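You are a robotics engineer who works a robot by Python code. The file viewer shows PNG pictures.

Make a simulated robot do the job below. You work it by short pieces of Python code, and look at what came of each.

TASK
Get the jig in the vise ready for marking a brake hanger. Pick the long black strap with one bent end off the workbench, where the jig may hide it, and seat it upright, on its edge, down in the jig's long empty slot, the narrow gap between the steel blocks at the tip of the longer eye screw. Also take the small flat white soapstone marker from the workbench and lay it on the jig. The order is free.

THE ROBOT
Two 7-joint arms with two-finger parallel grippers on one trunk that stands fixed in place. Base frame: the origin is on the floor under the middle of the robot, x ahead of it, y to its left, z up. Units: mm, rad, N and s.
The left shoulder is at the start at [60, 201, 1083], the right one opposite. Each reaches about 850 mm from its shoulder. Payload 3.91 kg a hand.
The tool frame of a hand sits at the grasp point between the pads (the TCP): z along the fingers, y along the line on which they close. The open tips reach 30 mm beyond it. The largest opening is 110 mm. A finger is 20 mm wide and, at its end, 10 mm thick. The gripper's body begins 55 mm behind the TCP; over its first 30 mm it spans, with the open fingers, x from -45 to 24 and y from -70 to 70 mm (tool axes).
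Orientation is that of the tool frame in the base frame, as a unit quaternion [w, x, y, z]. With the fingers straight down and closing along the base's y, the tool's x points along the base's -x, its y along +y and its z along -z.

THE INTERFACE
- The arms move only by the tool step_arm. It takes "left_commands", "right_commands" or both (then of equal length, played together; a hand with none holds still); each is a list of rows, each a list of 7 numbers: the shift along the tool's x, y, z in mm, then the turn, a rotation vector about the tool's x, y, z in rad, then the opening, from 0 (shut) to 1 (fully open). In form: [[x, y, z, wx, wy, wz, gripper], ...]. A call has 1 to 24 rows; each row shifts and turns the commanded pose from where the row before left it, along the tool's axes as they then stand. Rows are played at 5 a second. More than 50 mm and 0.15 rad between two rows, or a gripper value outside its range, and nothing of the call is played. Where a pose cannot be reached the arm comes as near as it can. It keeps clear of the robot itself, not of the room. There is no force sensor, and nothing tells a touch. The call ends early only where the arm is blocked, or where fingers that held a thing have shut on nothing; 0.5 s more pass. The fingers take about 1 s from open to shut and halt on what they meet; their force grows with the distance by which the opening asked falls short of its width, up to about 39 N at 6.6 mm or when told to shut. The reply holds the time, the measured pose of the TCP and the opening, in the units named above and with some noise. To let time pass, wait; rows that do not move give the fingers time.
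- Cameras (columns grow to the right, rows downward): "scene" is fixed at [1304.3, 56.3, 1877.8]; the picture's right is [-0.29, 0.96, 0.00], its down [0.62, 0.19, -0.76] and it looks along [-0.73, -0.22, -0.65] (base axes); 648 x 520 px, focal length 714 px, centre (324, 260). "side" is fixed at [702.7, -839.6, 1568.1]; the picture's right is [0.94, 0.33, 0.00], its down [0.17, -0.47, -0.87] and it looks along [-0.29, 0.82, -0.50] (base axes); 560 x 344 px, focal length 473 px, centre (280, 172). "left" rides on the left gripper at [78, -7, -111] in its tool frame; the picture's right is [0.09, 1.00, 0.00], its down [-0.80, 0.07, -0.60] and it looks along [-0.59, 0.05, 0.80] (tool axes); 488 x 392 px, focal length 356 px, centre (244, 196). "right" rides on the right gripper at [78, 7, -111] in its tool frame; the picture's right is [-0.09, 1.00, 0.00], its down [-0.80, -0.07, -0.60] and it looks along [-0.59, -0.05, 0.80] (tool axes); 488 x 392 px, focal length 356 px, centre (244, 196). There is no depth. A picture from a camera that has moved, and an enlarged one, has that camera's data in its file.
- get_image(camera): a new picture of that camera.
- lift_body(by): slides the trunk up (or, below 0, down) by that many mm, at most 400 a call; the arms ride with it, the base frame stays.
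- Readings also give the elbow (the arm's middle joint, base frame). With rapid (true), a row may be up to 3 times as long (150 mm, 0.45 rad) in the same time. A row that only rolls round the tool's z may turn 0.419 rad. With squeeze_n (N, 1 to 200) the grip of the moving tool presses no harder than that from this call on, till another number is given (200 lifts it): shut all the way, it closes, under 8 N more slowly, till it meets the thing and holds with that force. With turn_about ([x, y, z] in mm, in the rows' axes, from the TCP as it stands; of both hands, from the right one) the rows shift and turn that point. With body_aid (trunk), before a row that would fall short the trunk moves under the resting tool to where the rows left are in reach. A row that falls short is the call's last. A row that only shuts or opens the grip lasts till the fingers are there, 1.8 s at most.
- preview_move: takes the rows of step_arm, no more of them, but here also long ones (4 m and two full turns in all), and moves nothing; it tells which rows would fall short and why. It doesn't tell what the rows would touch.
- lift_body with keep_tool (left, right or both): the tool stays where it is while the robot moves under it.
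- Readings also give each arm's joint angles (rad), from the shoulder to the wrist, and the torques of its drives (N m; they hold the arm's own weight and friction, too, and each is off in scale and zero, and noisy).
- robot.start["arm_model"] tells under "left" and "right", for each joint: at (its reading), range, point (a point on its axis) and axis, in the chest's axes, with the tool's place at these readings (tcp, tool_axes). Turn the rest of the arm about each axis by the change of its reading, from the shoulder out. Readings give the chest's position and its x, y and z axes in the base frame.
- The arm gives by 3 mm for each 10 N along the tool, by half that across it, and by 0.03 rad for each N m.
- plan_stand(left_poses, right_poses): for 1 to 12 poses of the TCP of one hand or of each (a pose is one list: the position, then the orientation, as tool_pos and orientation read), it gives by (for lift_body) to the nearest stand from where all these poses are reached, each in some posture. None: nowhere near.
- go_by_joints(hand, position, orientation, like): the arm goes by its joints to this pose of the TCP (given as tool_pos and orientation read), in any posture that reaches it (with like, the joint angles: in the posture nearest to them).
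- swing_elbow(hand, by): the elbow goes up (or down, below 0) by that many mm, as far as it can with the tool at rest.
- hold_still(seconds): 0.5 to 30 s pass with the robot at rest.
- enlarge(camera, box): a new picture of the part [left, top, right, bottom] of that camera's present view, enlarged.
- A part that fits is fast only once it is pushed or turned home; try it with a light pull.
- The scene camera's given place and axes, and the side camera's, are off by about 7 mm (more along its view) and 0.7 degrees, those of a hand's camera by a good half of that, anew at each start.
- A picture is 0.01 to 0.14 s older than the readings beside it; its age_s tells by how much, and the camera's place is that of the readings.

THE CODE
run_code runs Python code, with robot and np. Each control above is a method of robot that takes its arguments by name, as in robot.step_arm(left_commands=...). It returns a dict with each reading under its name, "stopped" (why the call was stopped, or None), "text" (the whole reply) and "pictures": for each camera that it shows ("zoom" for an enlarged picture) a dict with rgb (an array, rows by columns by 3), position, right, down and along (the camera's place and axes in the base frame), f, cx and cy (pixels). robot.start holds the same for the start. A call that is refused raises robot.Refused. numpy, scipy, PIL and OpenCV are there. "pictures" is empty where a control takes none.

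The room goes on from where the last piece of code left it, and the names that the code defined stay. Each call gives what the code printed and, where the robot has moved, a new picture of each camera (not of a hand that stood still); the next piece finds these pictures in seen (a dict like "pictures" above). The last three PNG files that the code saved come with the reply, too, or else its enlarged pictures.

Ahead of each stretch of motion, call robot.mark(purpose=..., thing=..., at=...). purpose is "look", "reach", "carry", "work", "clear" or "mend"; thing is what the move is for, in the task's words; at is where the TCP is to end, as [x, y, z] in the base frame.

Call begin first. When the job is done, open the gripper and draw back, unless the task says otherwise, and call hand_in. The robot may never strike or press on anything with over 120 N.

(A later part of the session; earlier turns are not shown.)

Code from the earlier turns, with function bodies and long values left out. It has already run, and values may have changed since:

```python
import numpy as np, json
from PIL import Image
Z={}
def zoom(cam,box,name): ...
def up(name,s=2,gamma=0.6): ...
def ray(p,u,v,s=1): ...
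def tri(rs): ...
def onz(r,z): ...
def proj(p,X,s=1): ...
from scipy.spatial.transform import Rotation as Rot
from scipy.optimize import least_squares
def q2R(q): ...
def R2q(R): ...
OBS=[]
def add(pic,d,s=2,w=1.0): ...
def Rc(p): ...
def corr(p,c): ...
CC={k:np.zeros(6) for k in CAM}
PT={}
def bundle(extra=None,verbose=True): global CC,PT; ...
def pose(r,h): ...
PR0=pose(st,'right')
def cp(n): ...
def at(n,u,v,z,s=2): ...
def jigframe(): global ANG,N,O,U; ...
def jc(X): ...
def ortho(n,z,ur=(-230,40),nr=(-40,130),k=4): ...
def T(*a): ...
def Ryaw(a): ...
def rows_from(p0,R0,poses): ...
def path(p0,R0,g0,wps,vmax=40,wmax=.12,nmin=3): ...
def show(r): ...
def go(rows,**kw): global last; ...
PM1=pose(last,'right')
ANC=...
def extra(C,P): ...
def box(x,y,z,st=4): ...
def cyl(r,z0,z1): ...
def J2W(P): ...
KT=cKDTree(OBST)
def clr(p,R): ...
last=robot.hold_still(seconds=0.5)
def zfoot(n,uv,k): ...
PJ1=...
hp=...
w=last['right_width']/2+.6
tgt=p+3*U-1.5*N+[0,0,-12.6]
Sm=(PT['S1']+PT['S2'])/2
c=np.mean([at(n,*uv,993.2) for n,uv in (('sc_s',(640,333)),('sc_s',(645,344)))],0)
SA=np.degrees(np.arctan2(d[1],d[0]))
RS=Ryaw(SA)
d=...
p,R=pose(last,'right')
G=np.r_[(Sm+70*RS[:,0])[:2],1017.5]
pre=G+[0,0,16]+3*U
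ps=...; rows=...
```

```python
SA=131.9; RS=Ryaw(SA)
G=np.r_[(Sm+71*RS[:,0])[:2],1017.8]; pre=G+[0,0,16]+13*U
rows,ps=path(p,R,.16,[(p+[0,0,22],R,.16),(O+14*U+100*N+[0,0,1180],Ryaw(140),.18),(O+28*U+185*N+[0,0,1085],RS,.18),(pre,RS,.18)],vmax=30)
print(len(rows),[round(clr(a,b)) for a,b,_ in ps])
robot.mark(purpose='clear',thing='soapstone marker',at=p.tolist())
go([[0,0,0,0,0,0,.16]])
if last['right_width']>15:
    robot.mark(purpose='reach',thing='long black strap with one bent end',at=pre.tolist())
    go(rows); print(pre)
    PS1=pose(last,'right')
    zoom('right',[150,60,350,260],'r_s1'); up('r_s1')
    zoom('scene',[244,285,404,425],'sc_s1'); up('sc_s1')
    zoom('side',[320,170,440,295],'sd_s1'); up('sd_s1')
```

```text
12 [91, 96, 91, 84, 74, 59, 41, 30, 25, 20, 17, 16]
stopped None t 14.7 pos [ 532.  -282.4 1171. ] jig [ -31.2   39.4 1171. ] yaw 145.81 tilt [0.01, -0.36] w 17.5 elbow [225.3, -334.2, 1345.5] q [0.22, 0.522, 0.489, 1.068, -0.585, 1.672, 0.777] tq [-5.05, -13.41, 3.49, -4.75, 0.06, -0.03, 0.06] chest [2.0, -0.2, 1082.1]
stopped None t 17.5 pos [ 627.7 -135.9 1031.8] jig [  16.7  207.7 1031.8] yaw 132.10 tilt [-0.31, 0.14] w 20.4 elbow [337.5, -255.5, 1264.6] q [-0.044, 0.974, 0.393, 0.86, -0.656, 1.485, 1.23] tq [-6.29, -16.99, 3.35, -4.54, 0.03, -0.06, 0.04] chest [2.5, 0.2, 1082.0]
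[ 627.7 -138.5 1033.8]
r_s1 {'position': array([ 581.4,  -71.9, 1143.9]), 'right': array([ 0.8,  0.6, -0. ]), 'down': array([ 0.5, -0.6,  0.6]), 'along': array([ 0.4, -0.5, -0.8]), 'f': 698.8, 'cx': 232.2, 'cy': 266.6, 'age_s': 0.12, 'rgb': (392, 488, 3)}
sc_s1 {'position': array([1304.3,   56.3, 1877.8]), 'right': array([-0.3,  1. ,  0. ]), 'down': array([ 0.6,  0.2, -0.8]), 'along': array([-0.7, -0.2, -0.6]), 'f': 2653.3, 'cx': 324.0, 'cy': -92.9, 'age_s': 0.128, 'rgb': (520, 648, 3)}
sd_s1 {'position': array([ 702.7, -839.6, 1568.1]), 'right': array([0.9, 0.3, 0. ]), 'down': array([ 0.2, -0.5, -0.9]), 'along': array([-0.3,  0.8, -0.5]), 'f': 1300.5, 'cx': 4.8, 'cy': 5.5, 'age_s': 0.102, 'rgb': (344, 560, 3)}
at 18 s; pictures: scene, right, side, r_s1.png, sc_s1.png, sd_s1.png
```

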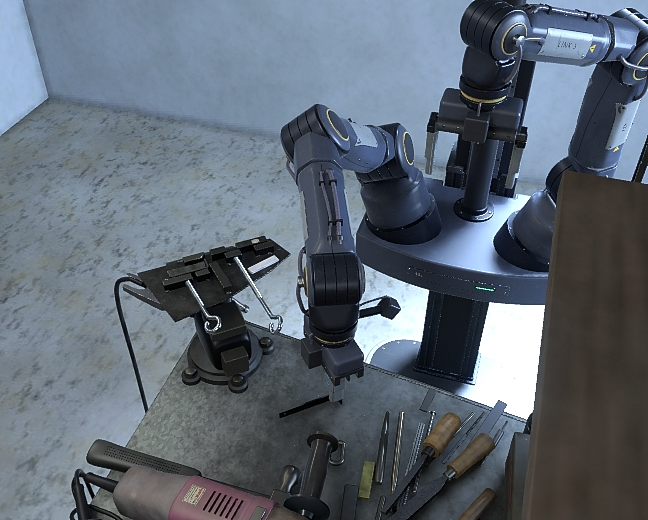

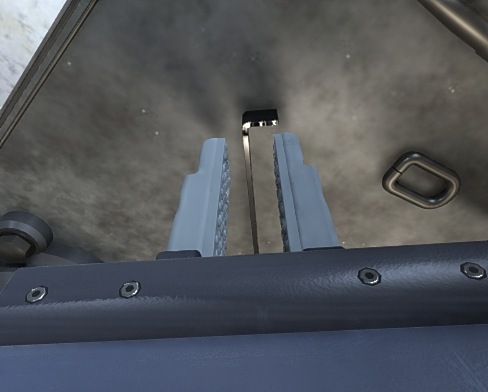

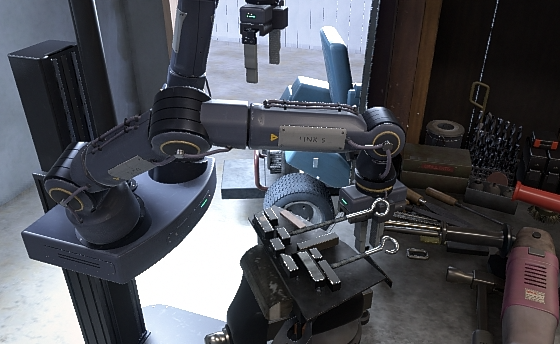

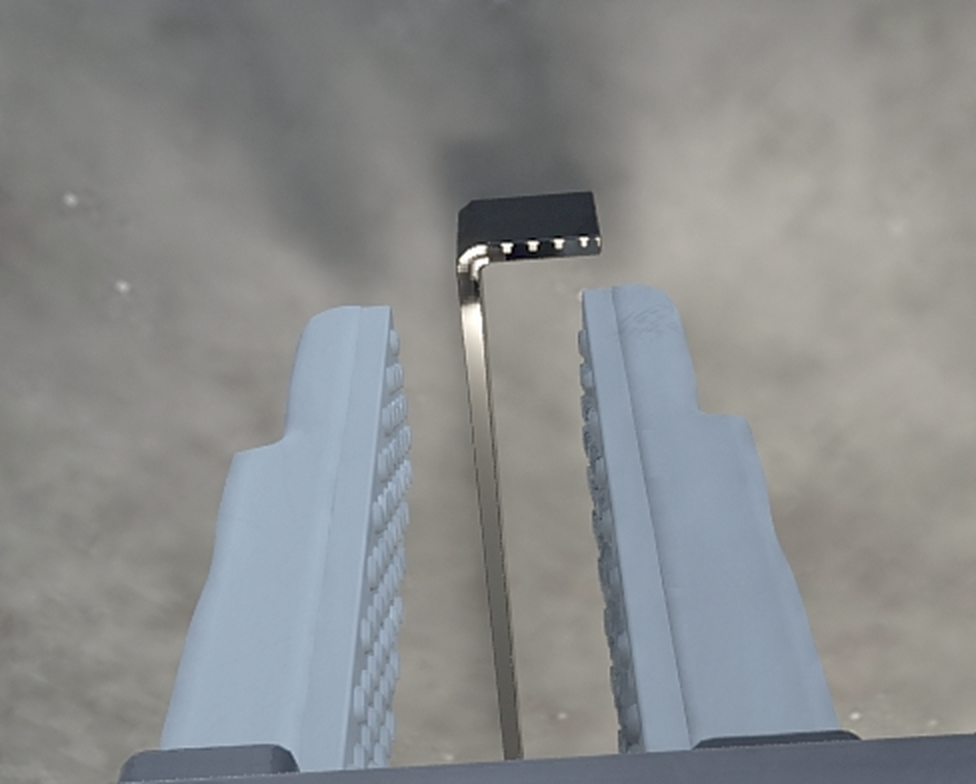

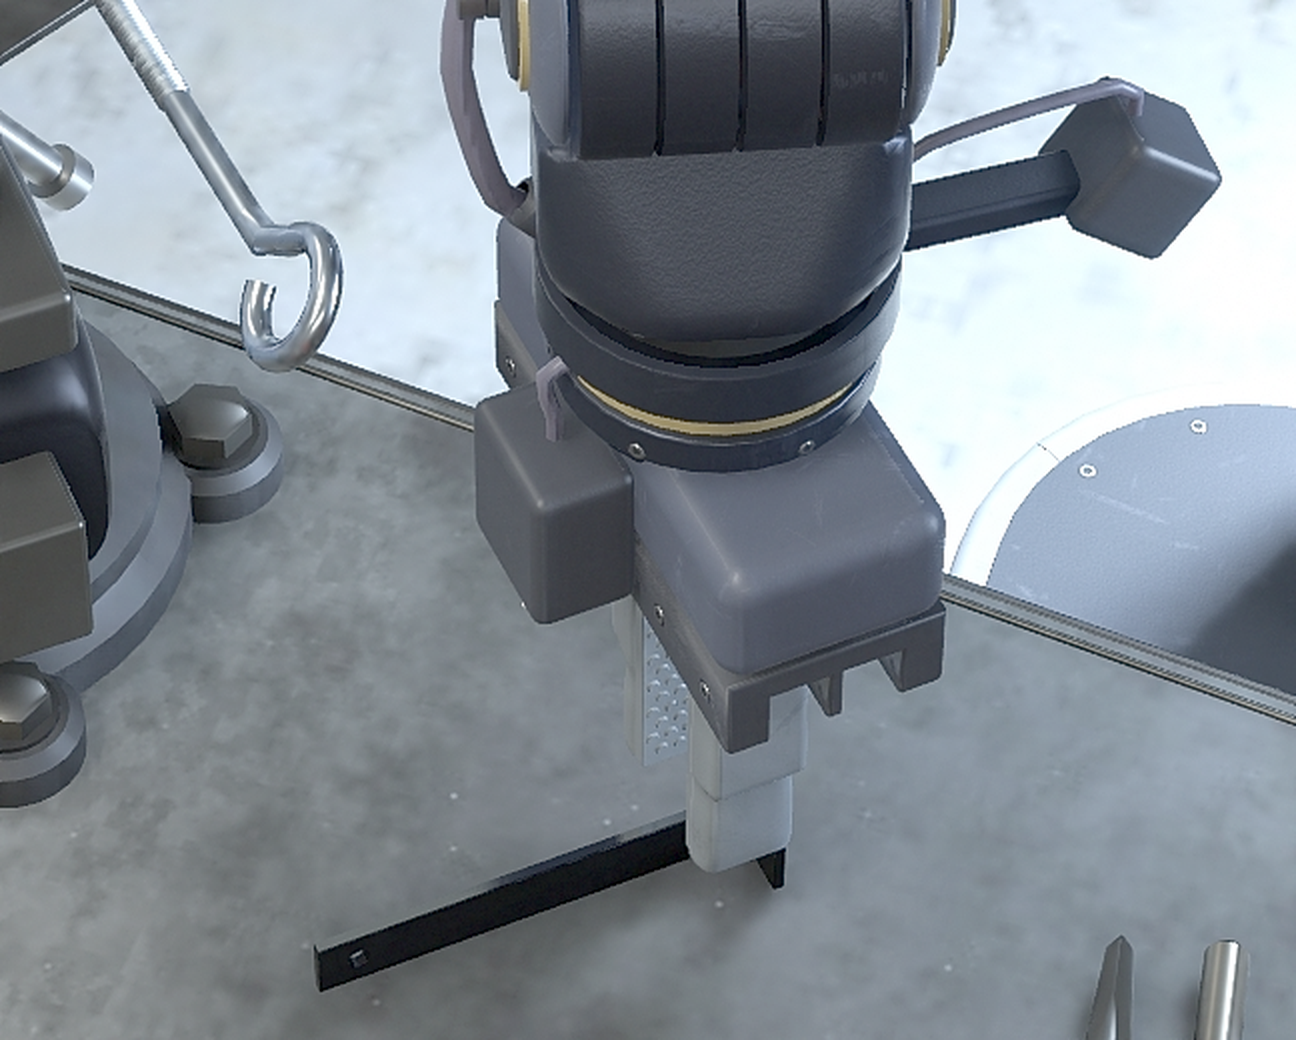

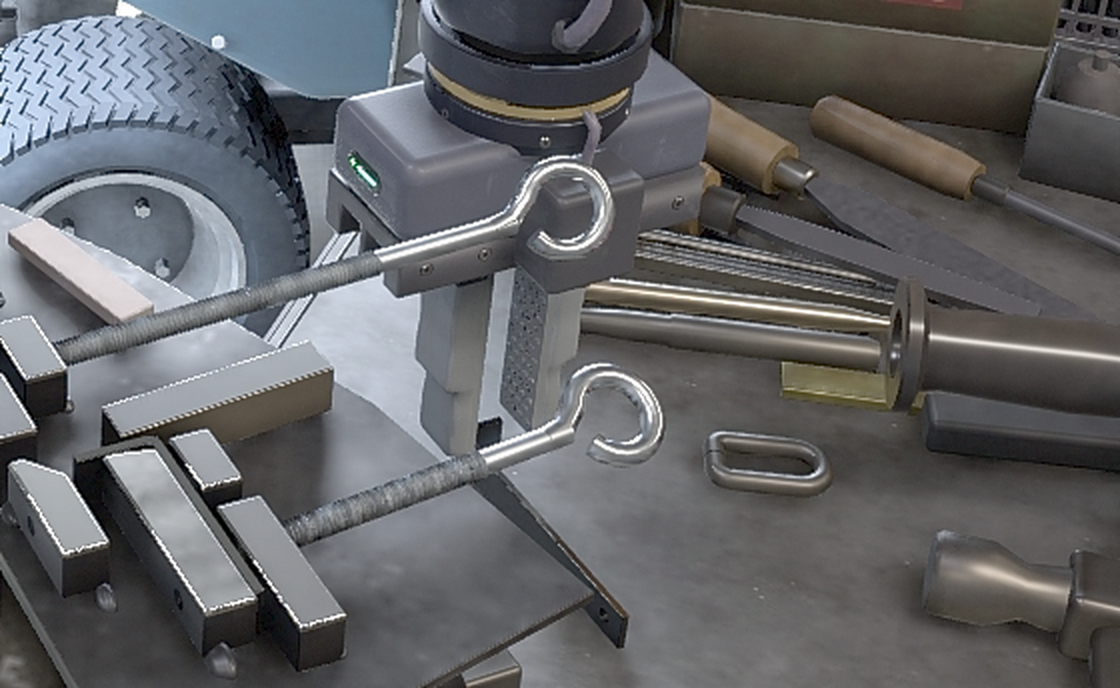

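```python
STOP={'r_j':'0','r_s':'0','r_f1':'0','r_f2':'0','sc_rg':'0','sd_rg':'0','r_m1':'m','sc_m1':'m','sd_m1':'m','r_p1':'p','r_p2':'p','r_p3':'p','r_p4':'p','sc_p1':'p','sd_p1':'p','r_s1':'s','sc_s1':'s','sd_s1':'s'}
MEAS={'0':PR0,'m':PM1,'p':PJ1,'s':PS1}
ts=[];Rs=[]
for n in ('r_j','r_m1','r_p1','r_s1'):
    p,R=MEAS[STOP[n]]; ts.append(R.T@(Z[n]['position']-p)); Rs.append(R.T@Rc(Z[n]))
tC0=np.mean(ts,0); RC0=Rot.from_matrix(Rs).mean().as_matrix(); print(np.array(ts))
add('r_p1',hp,w=.7)
add('r_p4',dict(K1=(906,172),K2=(670,230),K3=(686,176),K4=(461,397),K5=(523,47),K7=(526,447),S1=(575,740),S2=(588,743),S1b=(543,705)))
add('r_p2',dict(P1=(84,160)),w=.4)
add('r_s1',dict(S3=(600,236),S4=(602,253),S3b=(593,191),K5=(123,287),K1=(580,296)))
add('sc_s',dict(K8=(574,131))); add('r_s1',dict(K8=(71,199)))
ANC+=[('r_p1',PJ1,(1,-1),(583,329),6.05),('r_p1',PJ1,(1,1),(690,320),6.05),('r_s1',PS1,(1,-1),(390,305),10.8),('r_s1',PS1,(1,1),(582,290),10.8),('sd_p1',PJ1,(-1,-1),(603,333),6.05),('sc_s1',PS1,(-1,-1),(645,767),10.8)]
def mkcam(n,pos,R):
    q=dict(Z[n]); q['position']=pos; q['right'],q['down'],q['along']=R.T; return q
def pert(P,c): return P[0]+c[:3],Rot.from_rotvec(c[3:]).as_matrix()@P[1]
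def bundle2():
    global CC,PT,CT,TP
    names=sorted({o[1] for o in OBS if sum(1 for b in OBS if b[1]==o[1])>1}); obs=[o for o in OBS if o[1] in names]
    X0=[tri([ray(cp(o[0]),*o[2],o[3]) for o in obs if o[1]==n])[0] for n in names]
    ck=['sc','sd','l','r']+list(MEAS); m=6*len(ck); pics={o[0] for o in obs}|{a[0] for a in ANC}
    def un(x): return {k:x[6*i:6*i+6]*[1,1,1,1e-3,1e-3,1e-3] for i,k in enumerate(ck)},{n:x[m+3*i:m+3+3*i] for i,n in enumerate(names)}
    def res(x):
        C,P=un(x); r=[]; ct=pert((tC0,RC0),C['r']); tp={k:pert(MEAS[k],C[k]) for k in MEAS}; pc={}
        for n in pics:
            if n.startswith('r_'): p,R=tp[STOP[n]]; pc[n]=mkcam(n,p+R@ct[0],R@ct[1])
            else: pc[n]=corr(Z[n],C[n.split('_')[0]])
        for pic,k,uv,s,w in obs: r+=list((proj(pc[pic],P[k],s)-uv)/1.5*w)
        for n,P0,(sx,sy),uv,w in ANC:
            p,R=tp[STOP[n]] if n in STOP else P0; X=p+R@[9.75*sx,w*sy,30]
            r+=list((proj(pc[n],X,2)-uv)*np.linalg.norm(X-pc[n]['position'])/pc[n]['f']/2/(.2 if n in STOP else .5))
        for k in ck:
            sg=np.array([.4,.4,.4,.003,.003,.003]) if k in MEAS else np.array([4,4,7,.007,.007,.007])*(1 if k in('sc','sd') else .6); r+=list(C[k]/sg)
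        for grp,sg in (([a+b for a in 'ABCD' for b in '1234'],.3),(['P1','P2','P3','P4'],.3),([n for n in names if n[0]=='K'],.3)):
            z=np.array([P[n][2] for n in grp]); r+=list((z-z.mean())/sg)
        return np.array(r)
    s=least_squares(res,np.r_[np.zeros(m),np.ravel(X0)]); C,PT=un(s.x)
    for k in ('sc','sd','l'): CC[k]=C[k]
    CT=pert((tC0,RC0),C['r']); TP={k:pert(MEAS[k],C[k]) for k in MEAS}
    for k in ck: print(k,C[k][:3],np.degrees(C[k][3:]).round(2).tolist())
    print('rms',np.sqrt((s.fun[:2*len(obs)]**2).mean()), s.fun[2*len(obs):2*len(obs)+2*len(ANC)].reshape(-1,2).T)
bundle2(); jigframe()
for k in ['K1','K2','S1','S2','S3','S4','S3b','A3','B2','P2']: print(k,PT[k],jc(PT[k]))
def hc(n,P): return mkcam(n,P[0]+P[1]@CT[0],P[1]@CT[1])
p,R=TP['s']
for uv in [(460,305),(482,303),(505,758),(522,757)]:
    X=onz(ray(hc('r_s1',TP['s']),*uv,2),PT['S3'][2]); print(X,R.T@(X-p))
```

```text
[[  79.4    7.  -112.1]
 [  79.1    7.6 -111.4]
 [  80.1    7.  -109.5]
 [  79.1    8.3 -111.7]]
sc [-1.8 -1.2 -0.6] [-0.5, -0.0, -0.75]
sd [ 3.6 -0.2  5.3] [-0.42, -0.05, 0.2]
l [-1.9  1.3 -2.4] [-0.27, -0.06, -0.1]
r [ 2.6 -3.1 -1.7] [0.23, 0.08, -0.07]
0 [0.1 0.4 0.5] [0.0, 0.05, 0.01]
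m [ 0.2 -0.3 -0.1] [-0.0, 0.07, -0.01]
p [-0.2  0.  -1. ] [-0.01, 0.12, -0.06]
s [-0.2  0.4  1. ] [-0.02, -0.05, 0.01]
rms 0.675510530093703 [[ 1.3 -0.5 -2.2  1.5  0.2 -1.7  1.   0.3  0.3 -0.1  0.2  0.6 -0.3 -0.5
  -0.5  0.3  0.3 -1.1 -0.1  1.5 -1.4  0.7 -0.1 -0.1 -2.1]
 [-0.1  0.2 -0.  -0.8  0.3 -0.3  0.  -0.6  0.  -0.1 -0.8 -0.1 -0.5  0.3
  -0.2 -0.4 -0.  -1.3  1.2 -0.7 -0.  -0.2  0.1 -0.8  0.6]]
ang 130.97217702513288 gap 4.712724881565492 O [ 481.8 -284.8    0. ]
K1 [ 637.9 -129.4  980.1] [ 15.  219.7 980.1]
K2 [ 624.7 -158.1  980.2] [  2.  190.9 980.2]
S1 [ 682.9 -202.3  993.4] [-69.6 205.9 993.4]
S2 [ 684.7 -200.9  993.6] [-69.7 208.2 993.6]
S3 [ 629.4 -117.6  993.4] [ 29.4 221.  993.4]
S4 [ 630.9 -119.1  993.6] [ 27.3 221.2 993.6]
S3b [ 629.5 -117.6  980.3] [ 29.4 221.1 980.3]
A3 [ 483.2 -290.  1153.1] [  -4.9   -2.4 1153.1]
B2 [ 483.6 -283.4 1153.2] [  -0.1    2.2 1153.2]
P2 [ 488.  -248.9 1139.3] [  23.    28.1 1139.3]
[ 621.9 -134.6  993.4] [ 4.3 -3.5 39.4]
[ 623.8 -132.8  993.4] [ 4.3 -0.9 39.4]
[ 673.7 -191.8  993.4] [-72.9  -3.4  39.1]
[ 675.6 -190.1  993.4] [-72.9  -0.8  39. ]
at 18 s; pictures: none, as the robot has not moved
```

```python
p,R=TP['s']; Sm=(PT['S1']+PT['S2'])/2
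G=np.r_[(Sm+70*RS[:,0])[:2],1017.5]
rows,ps=path(p,R,.18,[(G,RS,.18)],vmax=9); print(len(rows),[round(clr(a,b)) for a,b,_ in ps])
robot.mark(purpose='reach',thing='long black strap with one bent end',at=G.tolist())
go(rows); print(G)
PS2=pose(last,'right')
zoom('right',[150,60,350,260],'r_s2'); up('r_s2')
zoom('scene',[264,350,372,436],'sc_s2'); up('sc_s2')
```

```text
4 [16, 14, 16, 13]
stopped None t 18.6 pos [ 635.9 -149.7 1017.2] jig [   0.9  204.9 1017.2] yaw 132.10 tilt [0.31, -0.14] w 20.4 elbow [341.5, -260.1, 1259.1] q [-0.017, 0.99, 0.382, 0.859, -0.665, 1.45, 1.204] tq [-6.51, -16.9, 3.18, -4.55, -0.05, -0.06, 0.09] chest [2.5, 0.2, 1082.0]
[ 637.1 -149.5 1017.5]
r_s2 {'position': array([ 587.4,  -86.5, 1128.3]), 'right': array([0.8, 0.6, 0. ]), 'down': array([ 0.5, -0.6,  0.6]), 'along': array([ 0.4, -0.5, -0.8]), 'f': 698.8, 'cx': 232.2, 'cy': 266.6, 'age_s': 0.124, 'rgb': (392, 488, 3)}
sc_s2 {'position': array([1304.3,   56.3, 1877.8]), 'right': array([-0.3,  1. ,  0. ]), 'down': array([ 0.6,  0.2, -0.8]), 'along': array([-0.7, -0.2, -0.6]), 'f': 4286.1, 'cx': 360.0, 'cy': -538.0, 'age_s': 0.099, 'rgb': (520, 648, 3)}
at 19 s; pictures: scene, right, side, r_s2.png, sc_s2.png
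```

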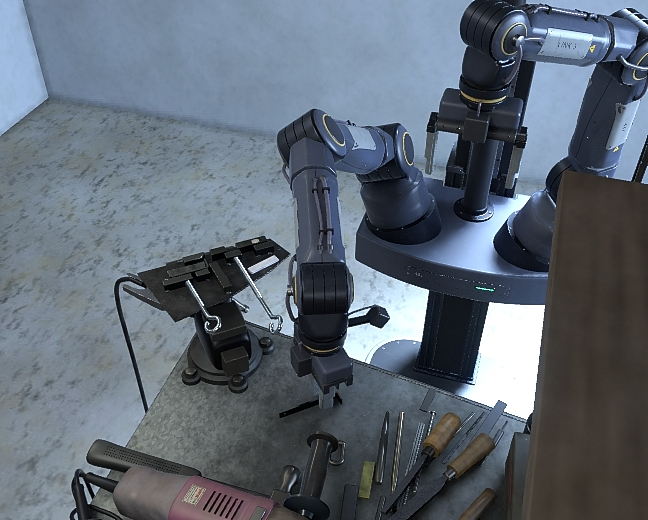

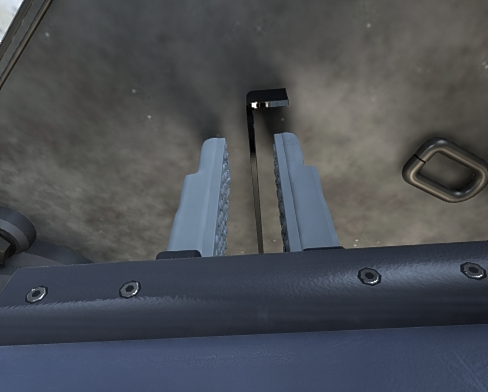

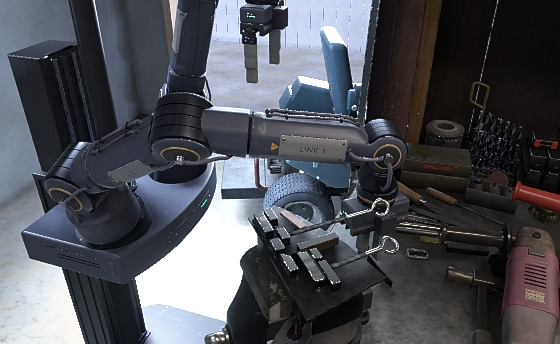

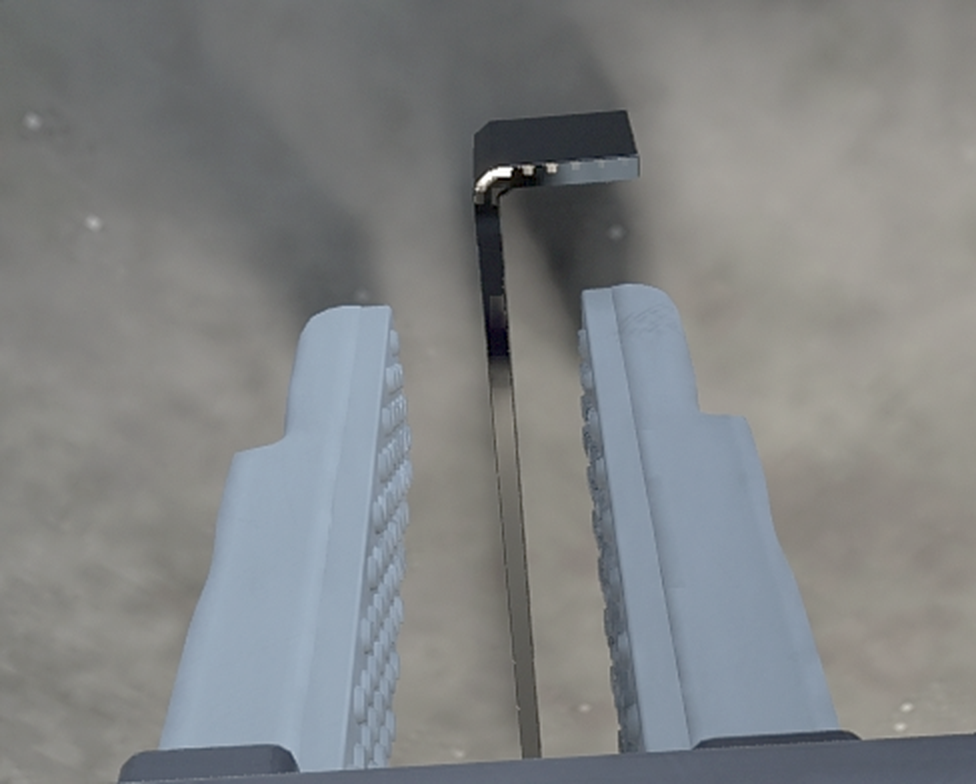

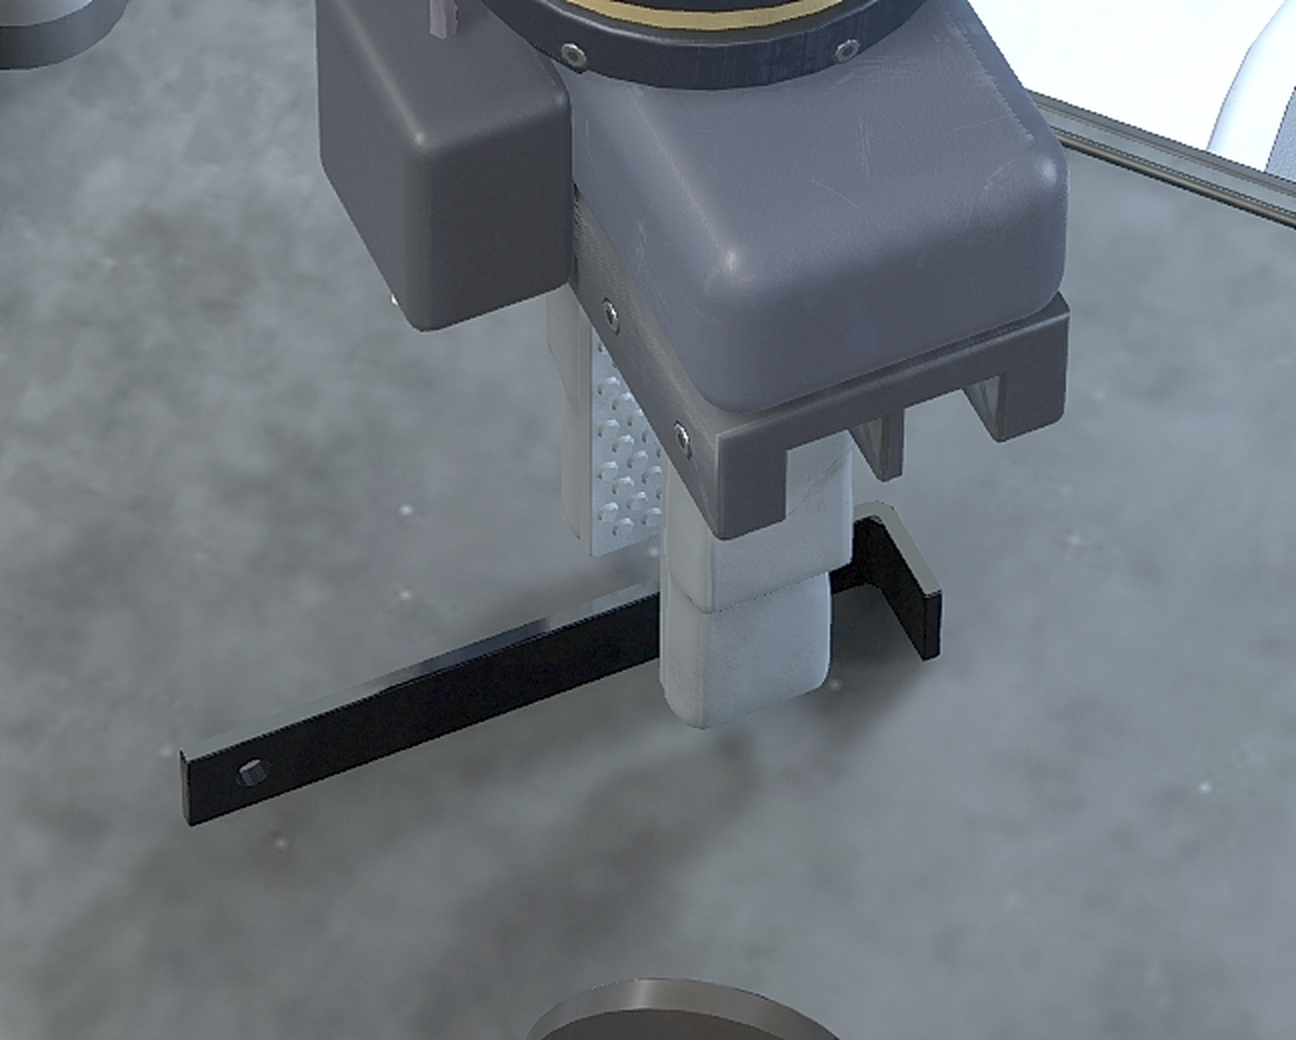

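```python
def solve_tool(P0,world=(),tool=()):
    def res(x):
        P=pert(P0,x*[1,1,1,1e-3,1e-3,1e-3]); r=list(x/[.8,.8,.8,3,3,3])
        for n,X,uv in world: r+=list((proj(hc(n,P),X,2)-uv)/1.5)
        for n,X,uv in tool: r+=list((proj(cp(n),P[0]+P[1]@X,2)-uv)/1.5)
        return r
    s=least_squares(res,np.zeros(6)); print('dx',s.x,'rms',np.sqrt((s.fun[6:]**2).mean())); return pert(P0,s.x*[1,1,1,1e-3,1e-3,1e-3])
P=solve_tool(PS2,[('r_s2',PT[k],uv) for k,uv in dict(S3=(638,154),S4=(639,176),S3b=(626,110),K1=(616,233),K5=(94,223),K8=(32,121)).items()],[('sc_s2',np.array([-9.75,-10.8,30]),(591,558))])
for k in ('S1','S2','S3','S4','S3b','S1b'): print(k,P[1].T@(PT[k]-P[0]))
dz=(P[1].T@(PT['S3']-P[0]))[2]
if 22.5<dz<25.5:
    robot.mark(purpose='reach',thing='long black strap with one bent end',at=G.tolist())
    go([[0,0,0,0,0,0,0]],squeeze_n=200)
    PS3=pose(last,'right')
    zoom('right',[150,60,350,260],'r_s3'); up('r_s3')
    zoom('scene',[264,350,372,436],'sc_s3'); up('sc_s3')
```

```text
dx [-0.7  0.6  0.4  0.2  1.9 -1.8] rms 0.5200005450907714
S1 [-71.4  -0.1  24.5]
S2 [-71.5   2.2  24.3]
S3 [27.4 16.8 24.1]
S4 [25.3 16.9 23.9]
S3b [27.4 16.8 37.2]
S1b [-71.5  -0.1  37.4]
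stopped None t 20.2 pos [ 635.8 -149.4 1018.3] jig [   1.2  205.  1018.3] yaw 132.10 tilt [0.31, -0.14] w 1.4 elbow [339.6, -260.8, 1257.5] q [-0.016, 0.988, 0.382, 0.859, -0.665, 1.45, 1.204] tq [-7.2, -16.54, 3.29, -4.91, 0.08, 0.13, -0.04] chest [2.4, 0.2, 1082.0]
r_s3 {'position': array([ 587.6,  -86. , 1128.3]), 'right': array([0.8, 0.6, 0. ]), 'down': array([ 0.5, -0.6,  0.6]), 'along': array([ 0.4, -0.5, -0.8]), 'f': 698.8, 'cx': 232.2, 'cy': 266.6, 'age_s': 0.113, 'rgb': (392, 488, 3)}
sc_s3 {'position': array([1304.3,   56.3, 1877.8]), 'right': array([-0.3,  1. ,  0. ]), 'down': array([ 0.6,  0.2, -0.8]), 'along': array([-0.7, -0.2, -0.6]), 'f': 4286.1, 'cx': 360.0, 'cy': -538.0, 'age_s': 0.122, 'rgb': (520, 648, 3)}
at 20 s; pictures: scene, right, side, r_s3.png, sc_s3.png
```

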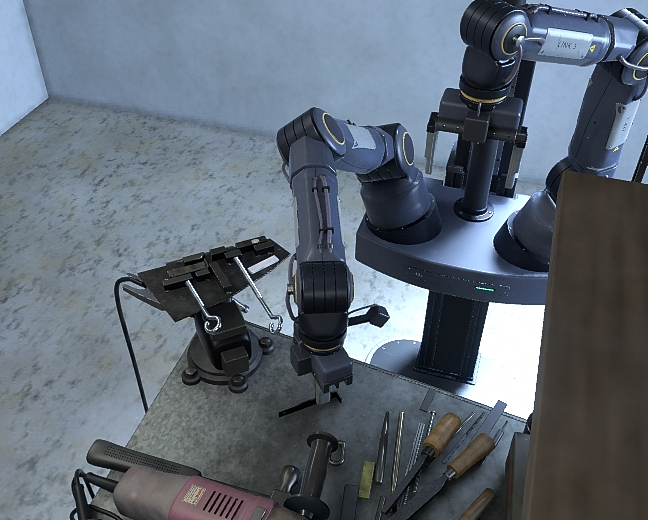

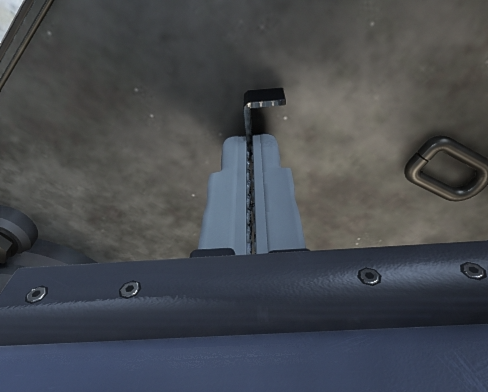

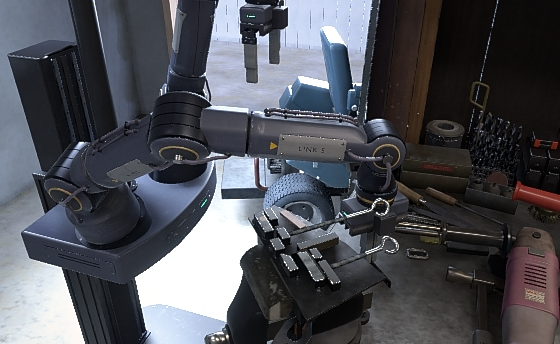

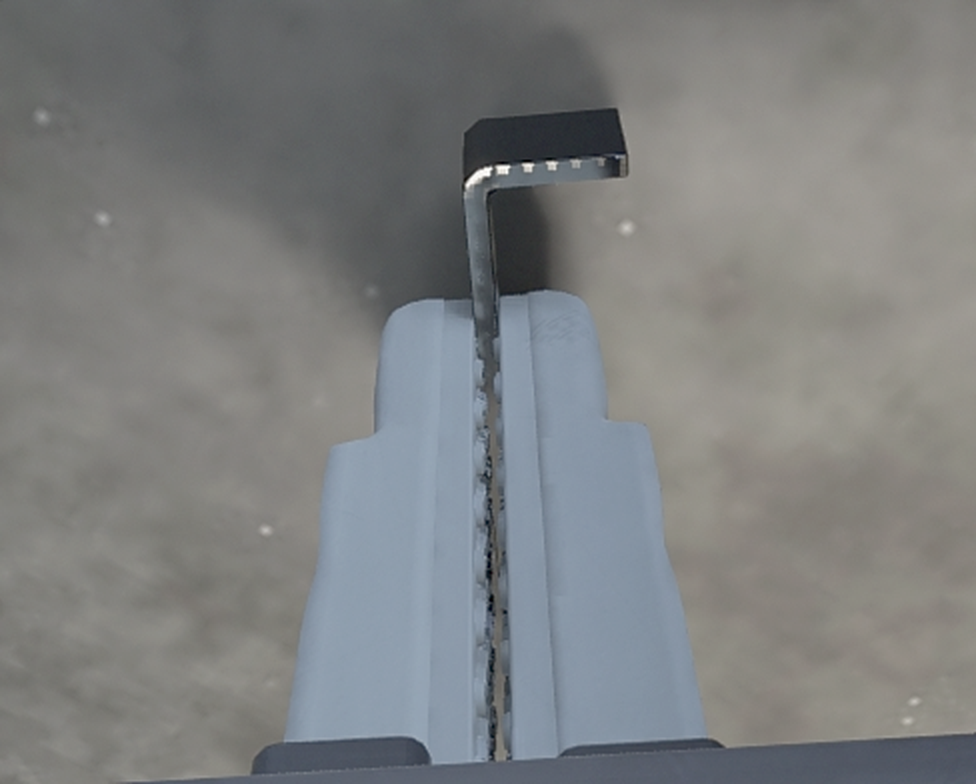

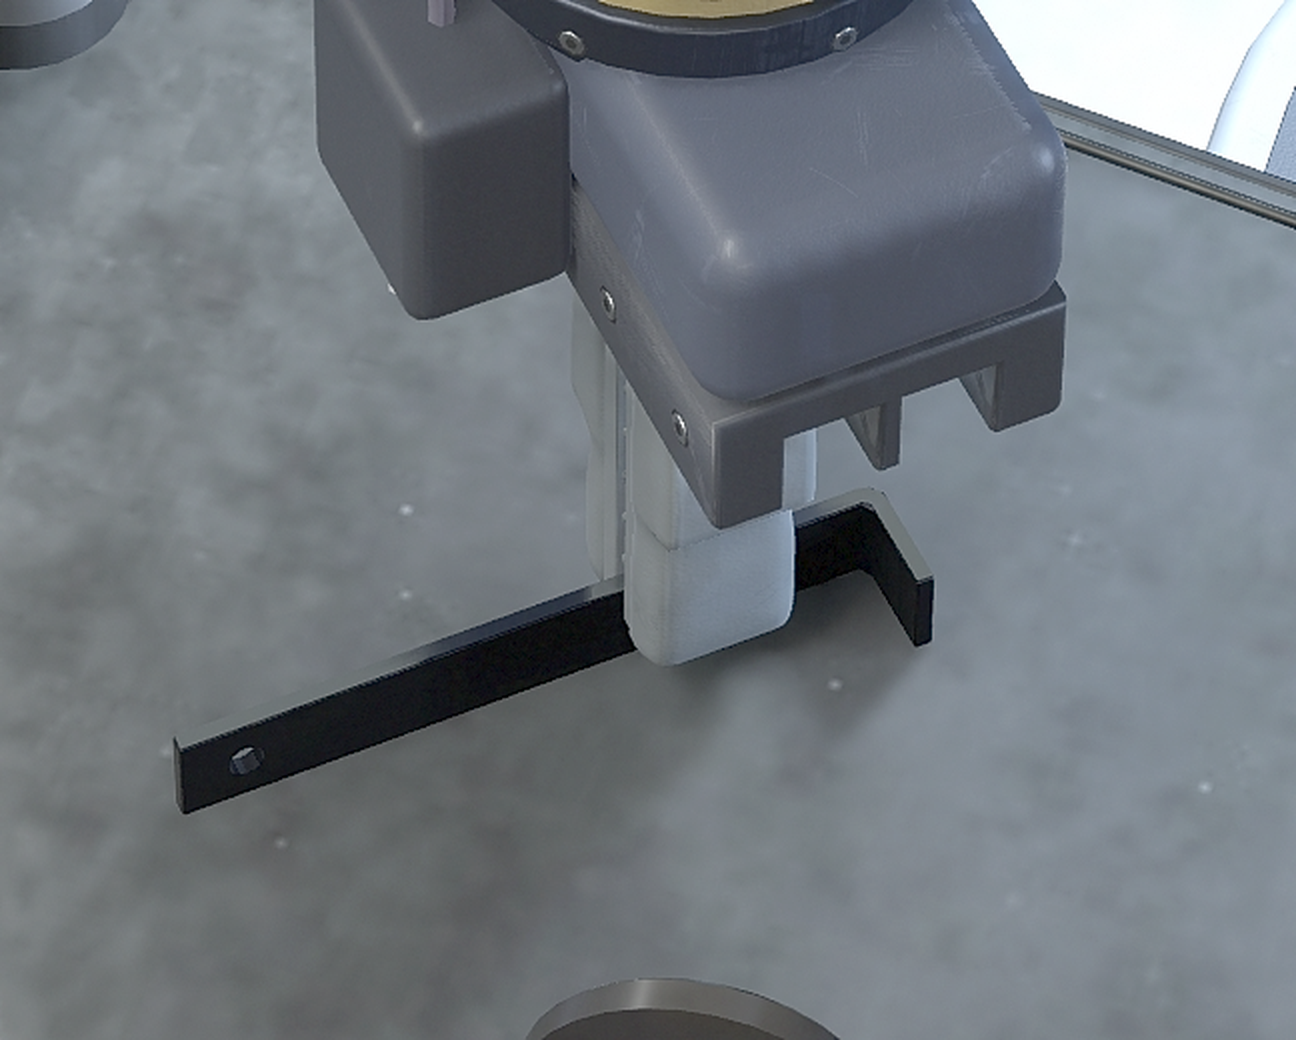

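```python
p,R=pose(last,'right'); RJ=Ryaw(ANG)
hov=O-22.8*U+[0,0,1196]
def JW(u,n,z): return O+u*U+n*N+[0,0,z]
rows,ps=path(p,R,0,[(JW(18,204,1040),RS,0),(JW(42,165,1120),RJ,0),(JW(35,100,1200),RJ,0),(JW(-15,14,1207),RJ,0),(hov,RJ,0)],vmax=26)
STRAP=np.vstack([box((-72,28),(-1.3,1.3),(24,37.5),2),box((25,28),(0,16),(24,37.5),2)])
c=[round(clr(a,b)) for a,b,_ in ps]; c2=[round(KT.query(a+STRAP@b.T)[0].min()) for a,b,_ in ps]; print(len(rows),c,c2)
pv=robot.preview_move(right_commands=rows)['text']; print(pv)
if 'would fall short' not in pv and min(c)>=10 and min(c2[:-2])>=12:
    robot.mark(purpose='carry',thing='long black strap with one bent end',at=JW(-23,0,1184).tolist())
    go(rows); print(hov)
    PH1=pose(last,'right')
    zoom('right',[170,60,330,188],'r_h1'); up('r_h1')
    zoom('scene',[190,215,298,301],'sc_h1'); up('sc_h1')
    zoom('side',[235,195,335,257],'sd_h1'); up('sd_h1')
```

```text
15 [13, 19, 25, 32, 40, 54, 73, 91, 101, 104, 107, 108, 109, 104, 98] [134, 114, 91, 67, 47, 31, 28, 26, 26, 22, 14, 16, 16, 12, 6]
every row is in reach
stopped None t 23.9 pos [ 495.4 -303.5 1193.9] jig [ -23.1   -2.  1193.9] yaw 130.71 tilt [-0.17, 0.46] w 1.4 elbow [183.5, -339.1, 1363.6] q [0.237, 0.394, 0.412, 1.14, -0.497, 1.681, 0.967] tq [-4.51, -11.28, 3.3, -5.43, 0.03, 0.05, 0.06] chest [2.7, -1.1, 1082.9]
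[ 496.8 -302.  1196. ]
r_h1 {'position': array([ 451.1, -239.8, 1303.4]), 'right': array([0.8, 0.6, 0. ]), 'down': array([ 0.5, -0.7,  0.6]), 'along': array([ 0.3, -0.5, -0.8]), 'f': 1087.4, 'cx': 225.7, 'cy': 415.6, 'age_s': 0.111, 'rgb': (392, 488, 3)}
sc_h1 {'position': array([1304.3,   56.3, 1877.8]), 'right': array([-0.3,  1. ,  0. ]), 'down': array([ 0.6,  0.2, -0.8]), 'along': array([-0.7, -0.2, -0.6]), 'f': 4286.1, 'cx': 804.0, 'cy': 272.0, 'age_s': 0.119, 'rgb': (520, 648, 3)}
sd_h1 {'position': array([ 702.7, -839.6, 1568.1]), 'right': array([0.9, 0.3, 0. ]), 'down': array([ 0.2, -0.5, -0.9]), 'along': array([-0.3,  0.8, -0.5]), 'f': 2622.0, 'cx': 252.3, 'cy': -127.6, 'age_s': 0.126, 'rgb': (344, 560, 3)}
at 24 s; pictures: scene, right, side, r_h1.png, sc_h1.png, sd_h1.png
```

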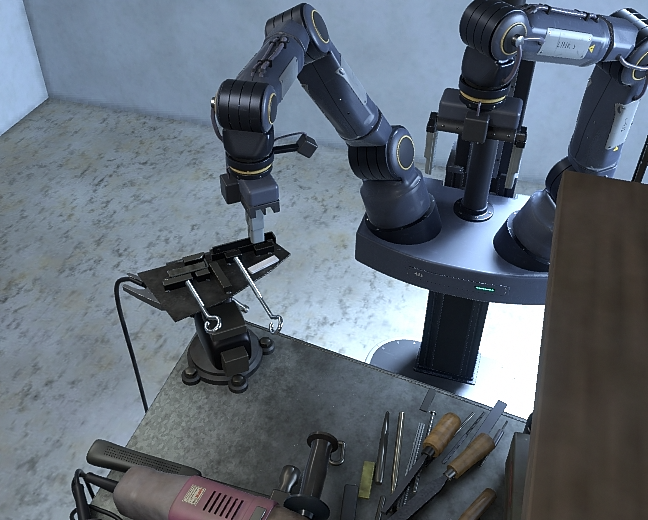

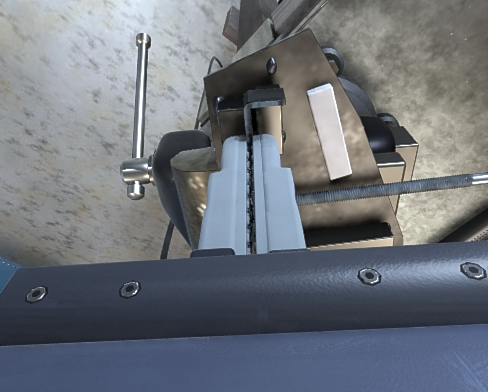

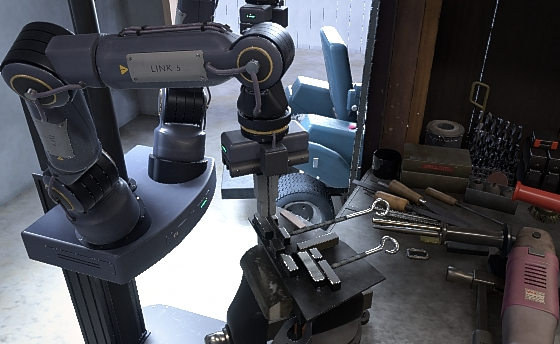

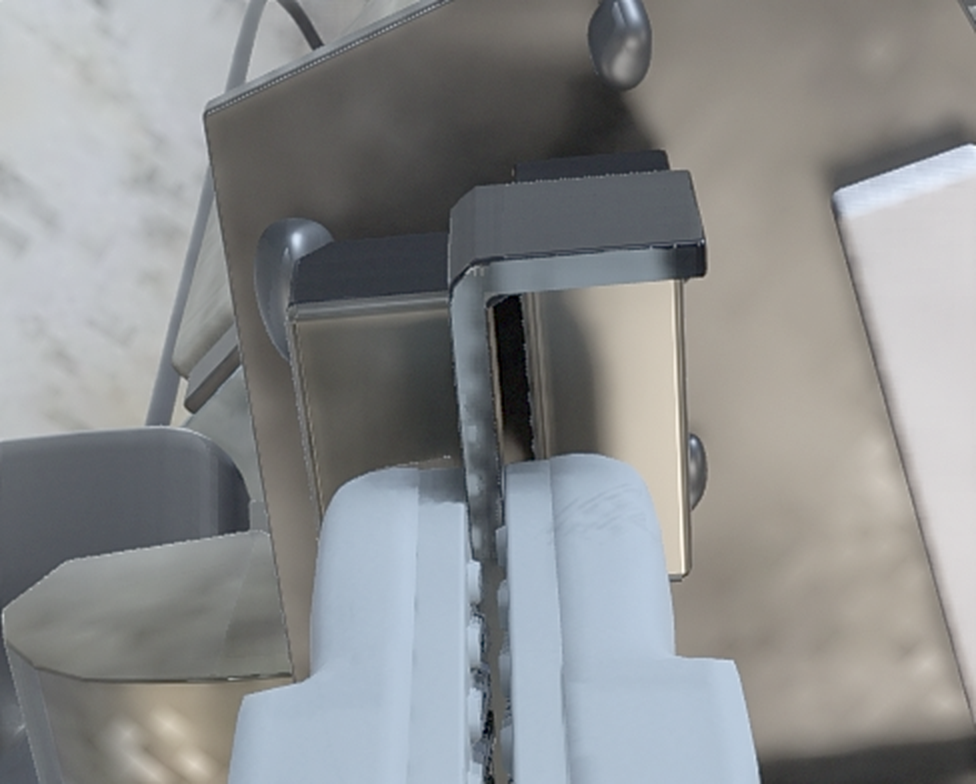

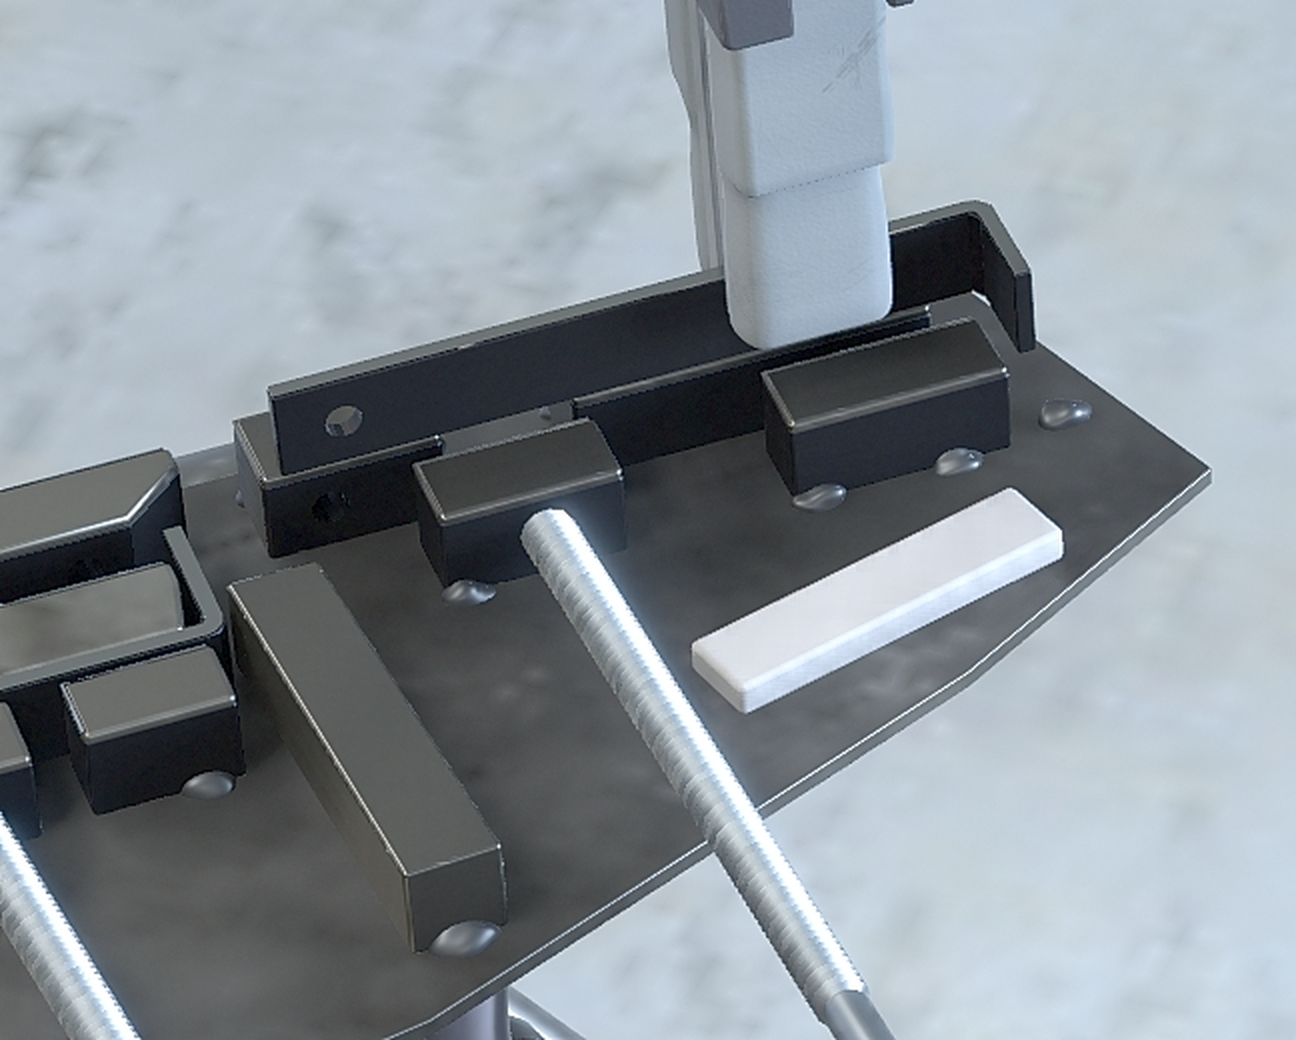

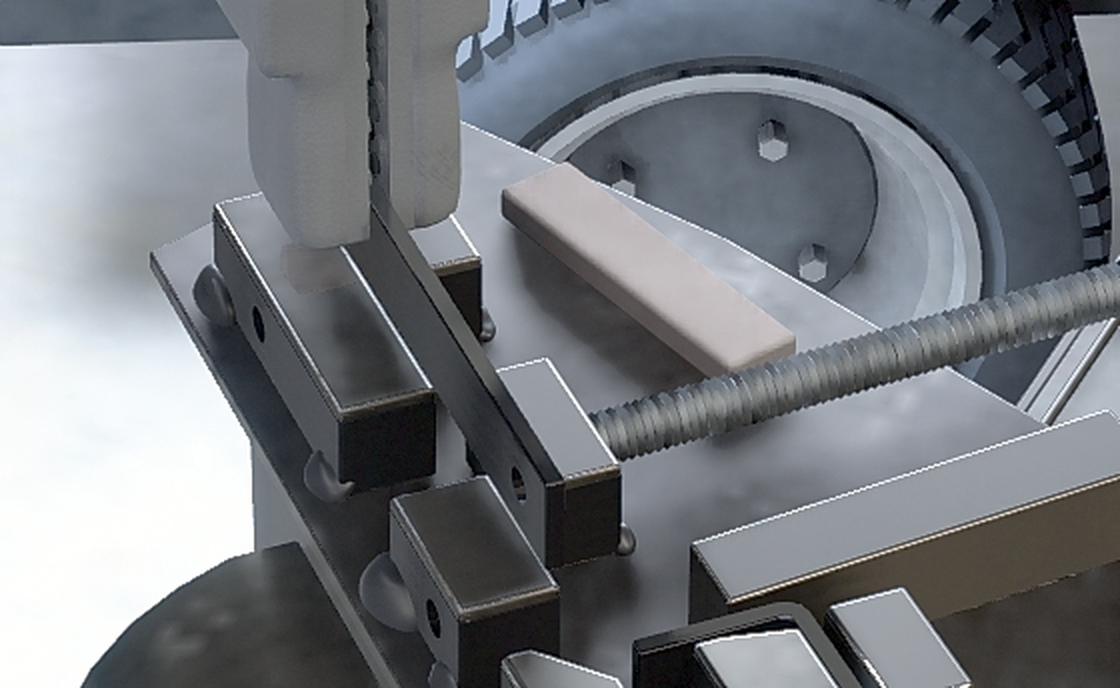

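```python
np.set_printoptions(precision=2,suppress=True)
for a in [(('sc_h1',267,386,2),('sd_h1',545,485,2)),(('sc_h1',273,398,2),('sd_h1',564,481,2))]:
    X,e=T(*a); print(jc(X),e)
ZP=1139.9
P=solve_tool(PH1,[('r_h1',PT['P1'],(205,111)),('r_h1',PT['A2'],(288,308)),('r_h1',PT['B4'],(686,579)),('r_h1',np.r_[PT['B3'][:2],ZP],(667,151)),('r_h1',np.r_[PT['B2'][:2],ZP],(515,166))])
print(jc(P[0]),np.degrees(np.arctan2(P[1][1,0],P[1][0,0])))
for k,a,b in (('S3',(1030,273),(705,239)),('S4',(1014,277),(707,275)),('S3b',(1035,348),(689,170))):
    X,e=tri([ray(cp('sc_h1'),*a,2),ray(hc('r_h1',P),*b,2)]); print(k,jc(X),e,P[1].T@(X-P[0]))
for uv in [(452,300),(485,305),(467,490),(499,490)]: print(jc(onz(ray(hc('r_h1',P),*uv,2),X[2]+13)))
print('blob',jc(onz(ray(hc('r_h1',P),625,89,2),1141)))
def crop(n,box,k=5,g=.45):
    a=Z[n]['rgb'][box[1]//2:box[3]//2,box[0]//2:box[2]//2]/255.
    return Image.fromarray((a**g*255).astype(np.uint8)).resize((a.shape[1]*2*k,a.shape[0]*2*k),Image.BICUBIC)
crop('sd_h1',(460,440,660,640)).save('c1.png'); crop('sc_h1',(220,360,460,570),4).save('c2.png'); crop('sc_h1',(880,180,1100,460),4).save('c3.png')
```

```text
[ -94.88   -3.39 1167.85] [0.1, 0.1]
[ -94.85   -0.91 1167.72] [0.1, 0.1]
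dx [ 1.12 -0.21 -1.03  0.02  4.79  6.34] rms 1.7687707931217402
[ -23.96   -1.33 1192.87] 131.07563399645028
S3 [   3.85   14.31 1168.76] [0.1, 0.1] [27.51 15.7  24.41]
S4 [   1.51   14.42 1168.93] [0.0, 0.0] [25.17 15.81 24.22]
S3b [   4.04   14.34 1155.96] [0.0, 0.0] [27.56 15.75 37.21]
[   1.19   -2.47 1168.96]
[   0.66   -0.31 1168.96]
[ -12.82   -2.6  1168.96]
[ -13.     -0.36 1168.96]
blob [   5.42   10.82 1141.  ]
at 24 s; pictures: c1.png, c2.png, c3.png
```

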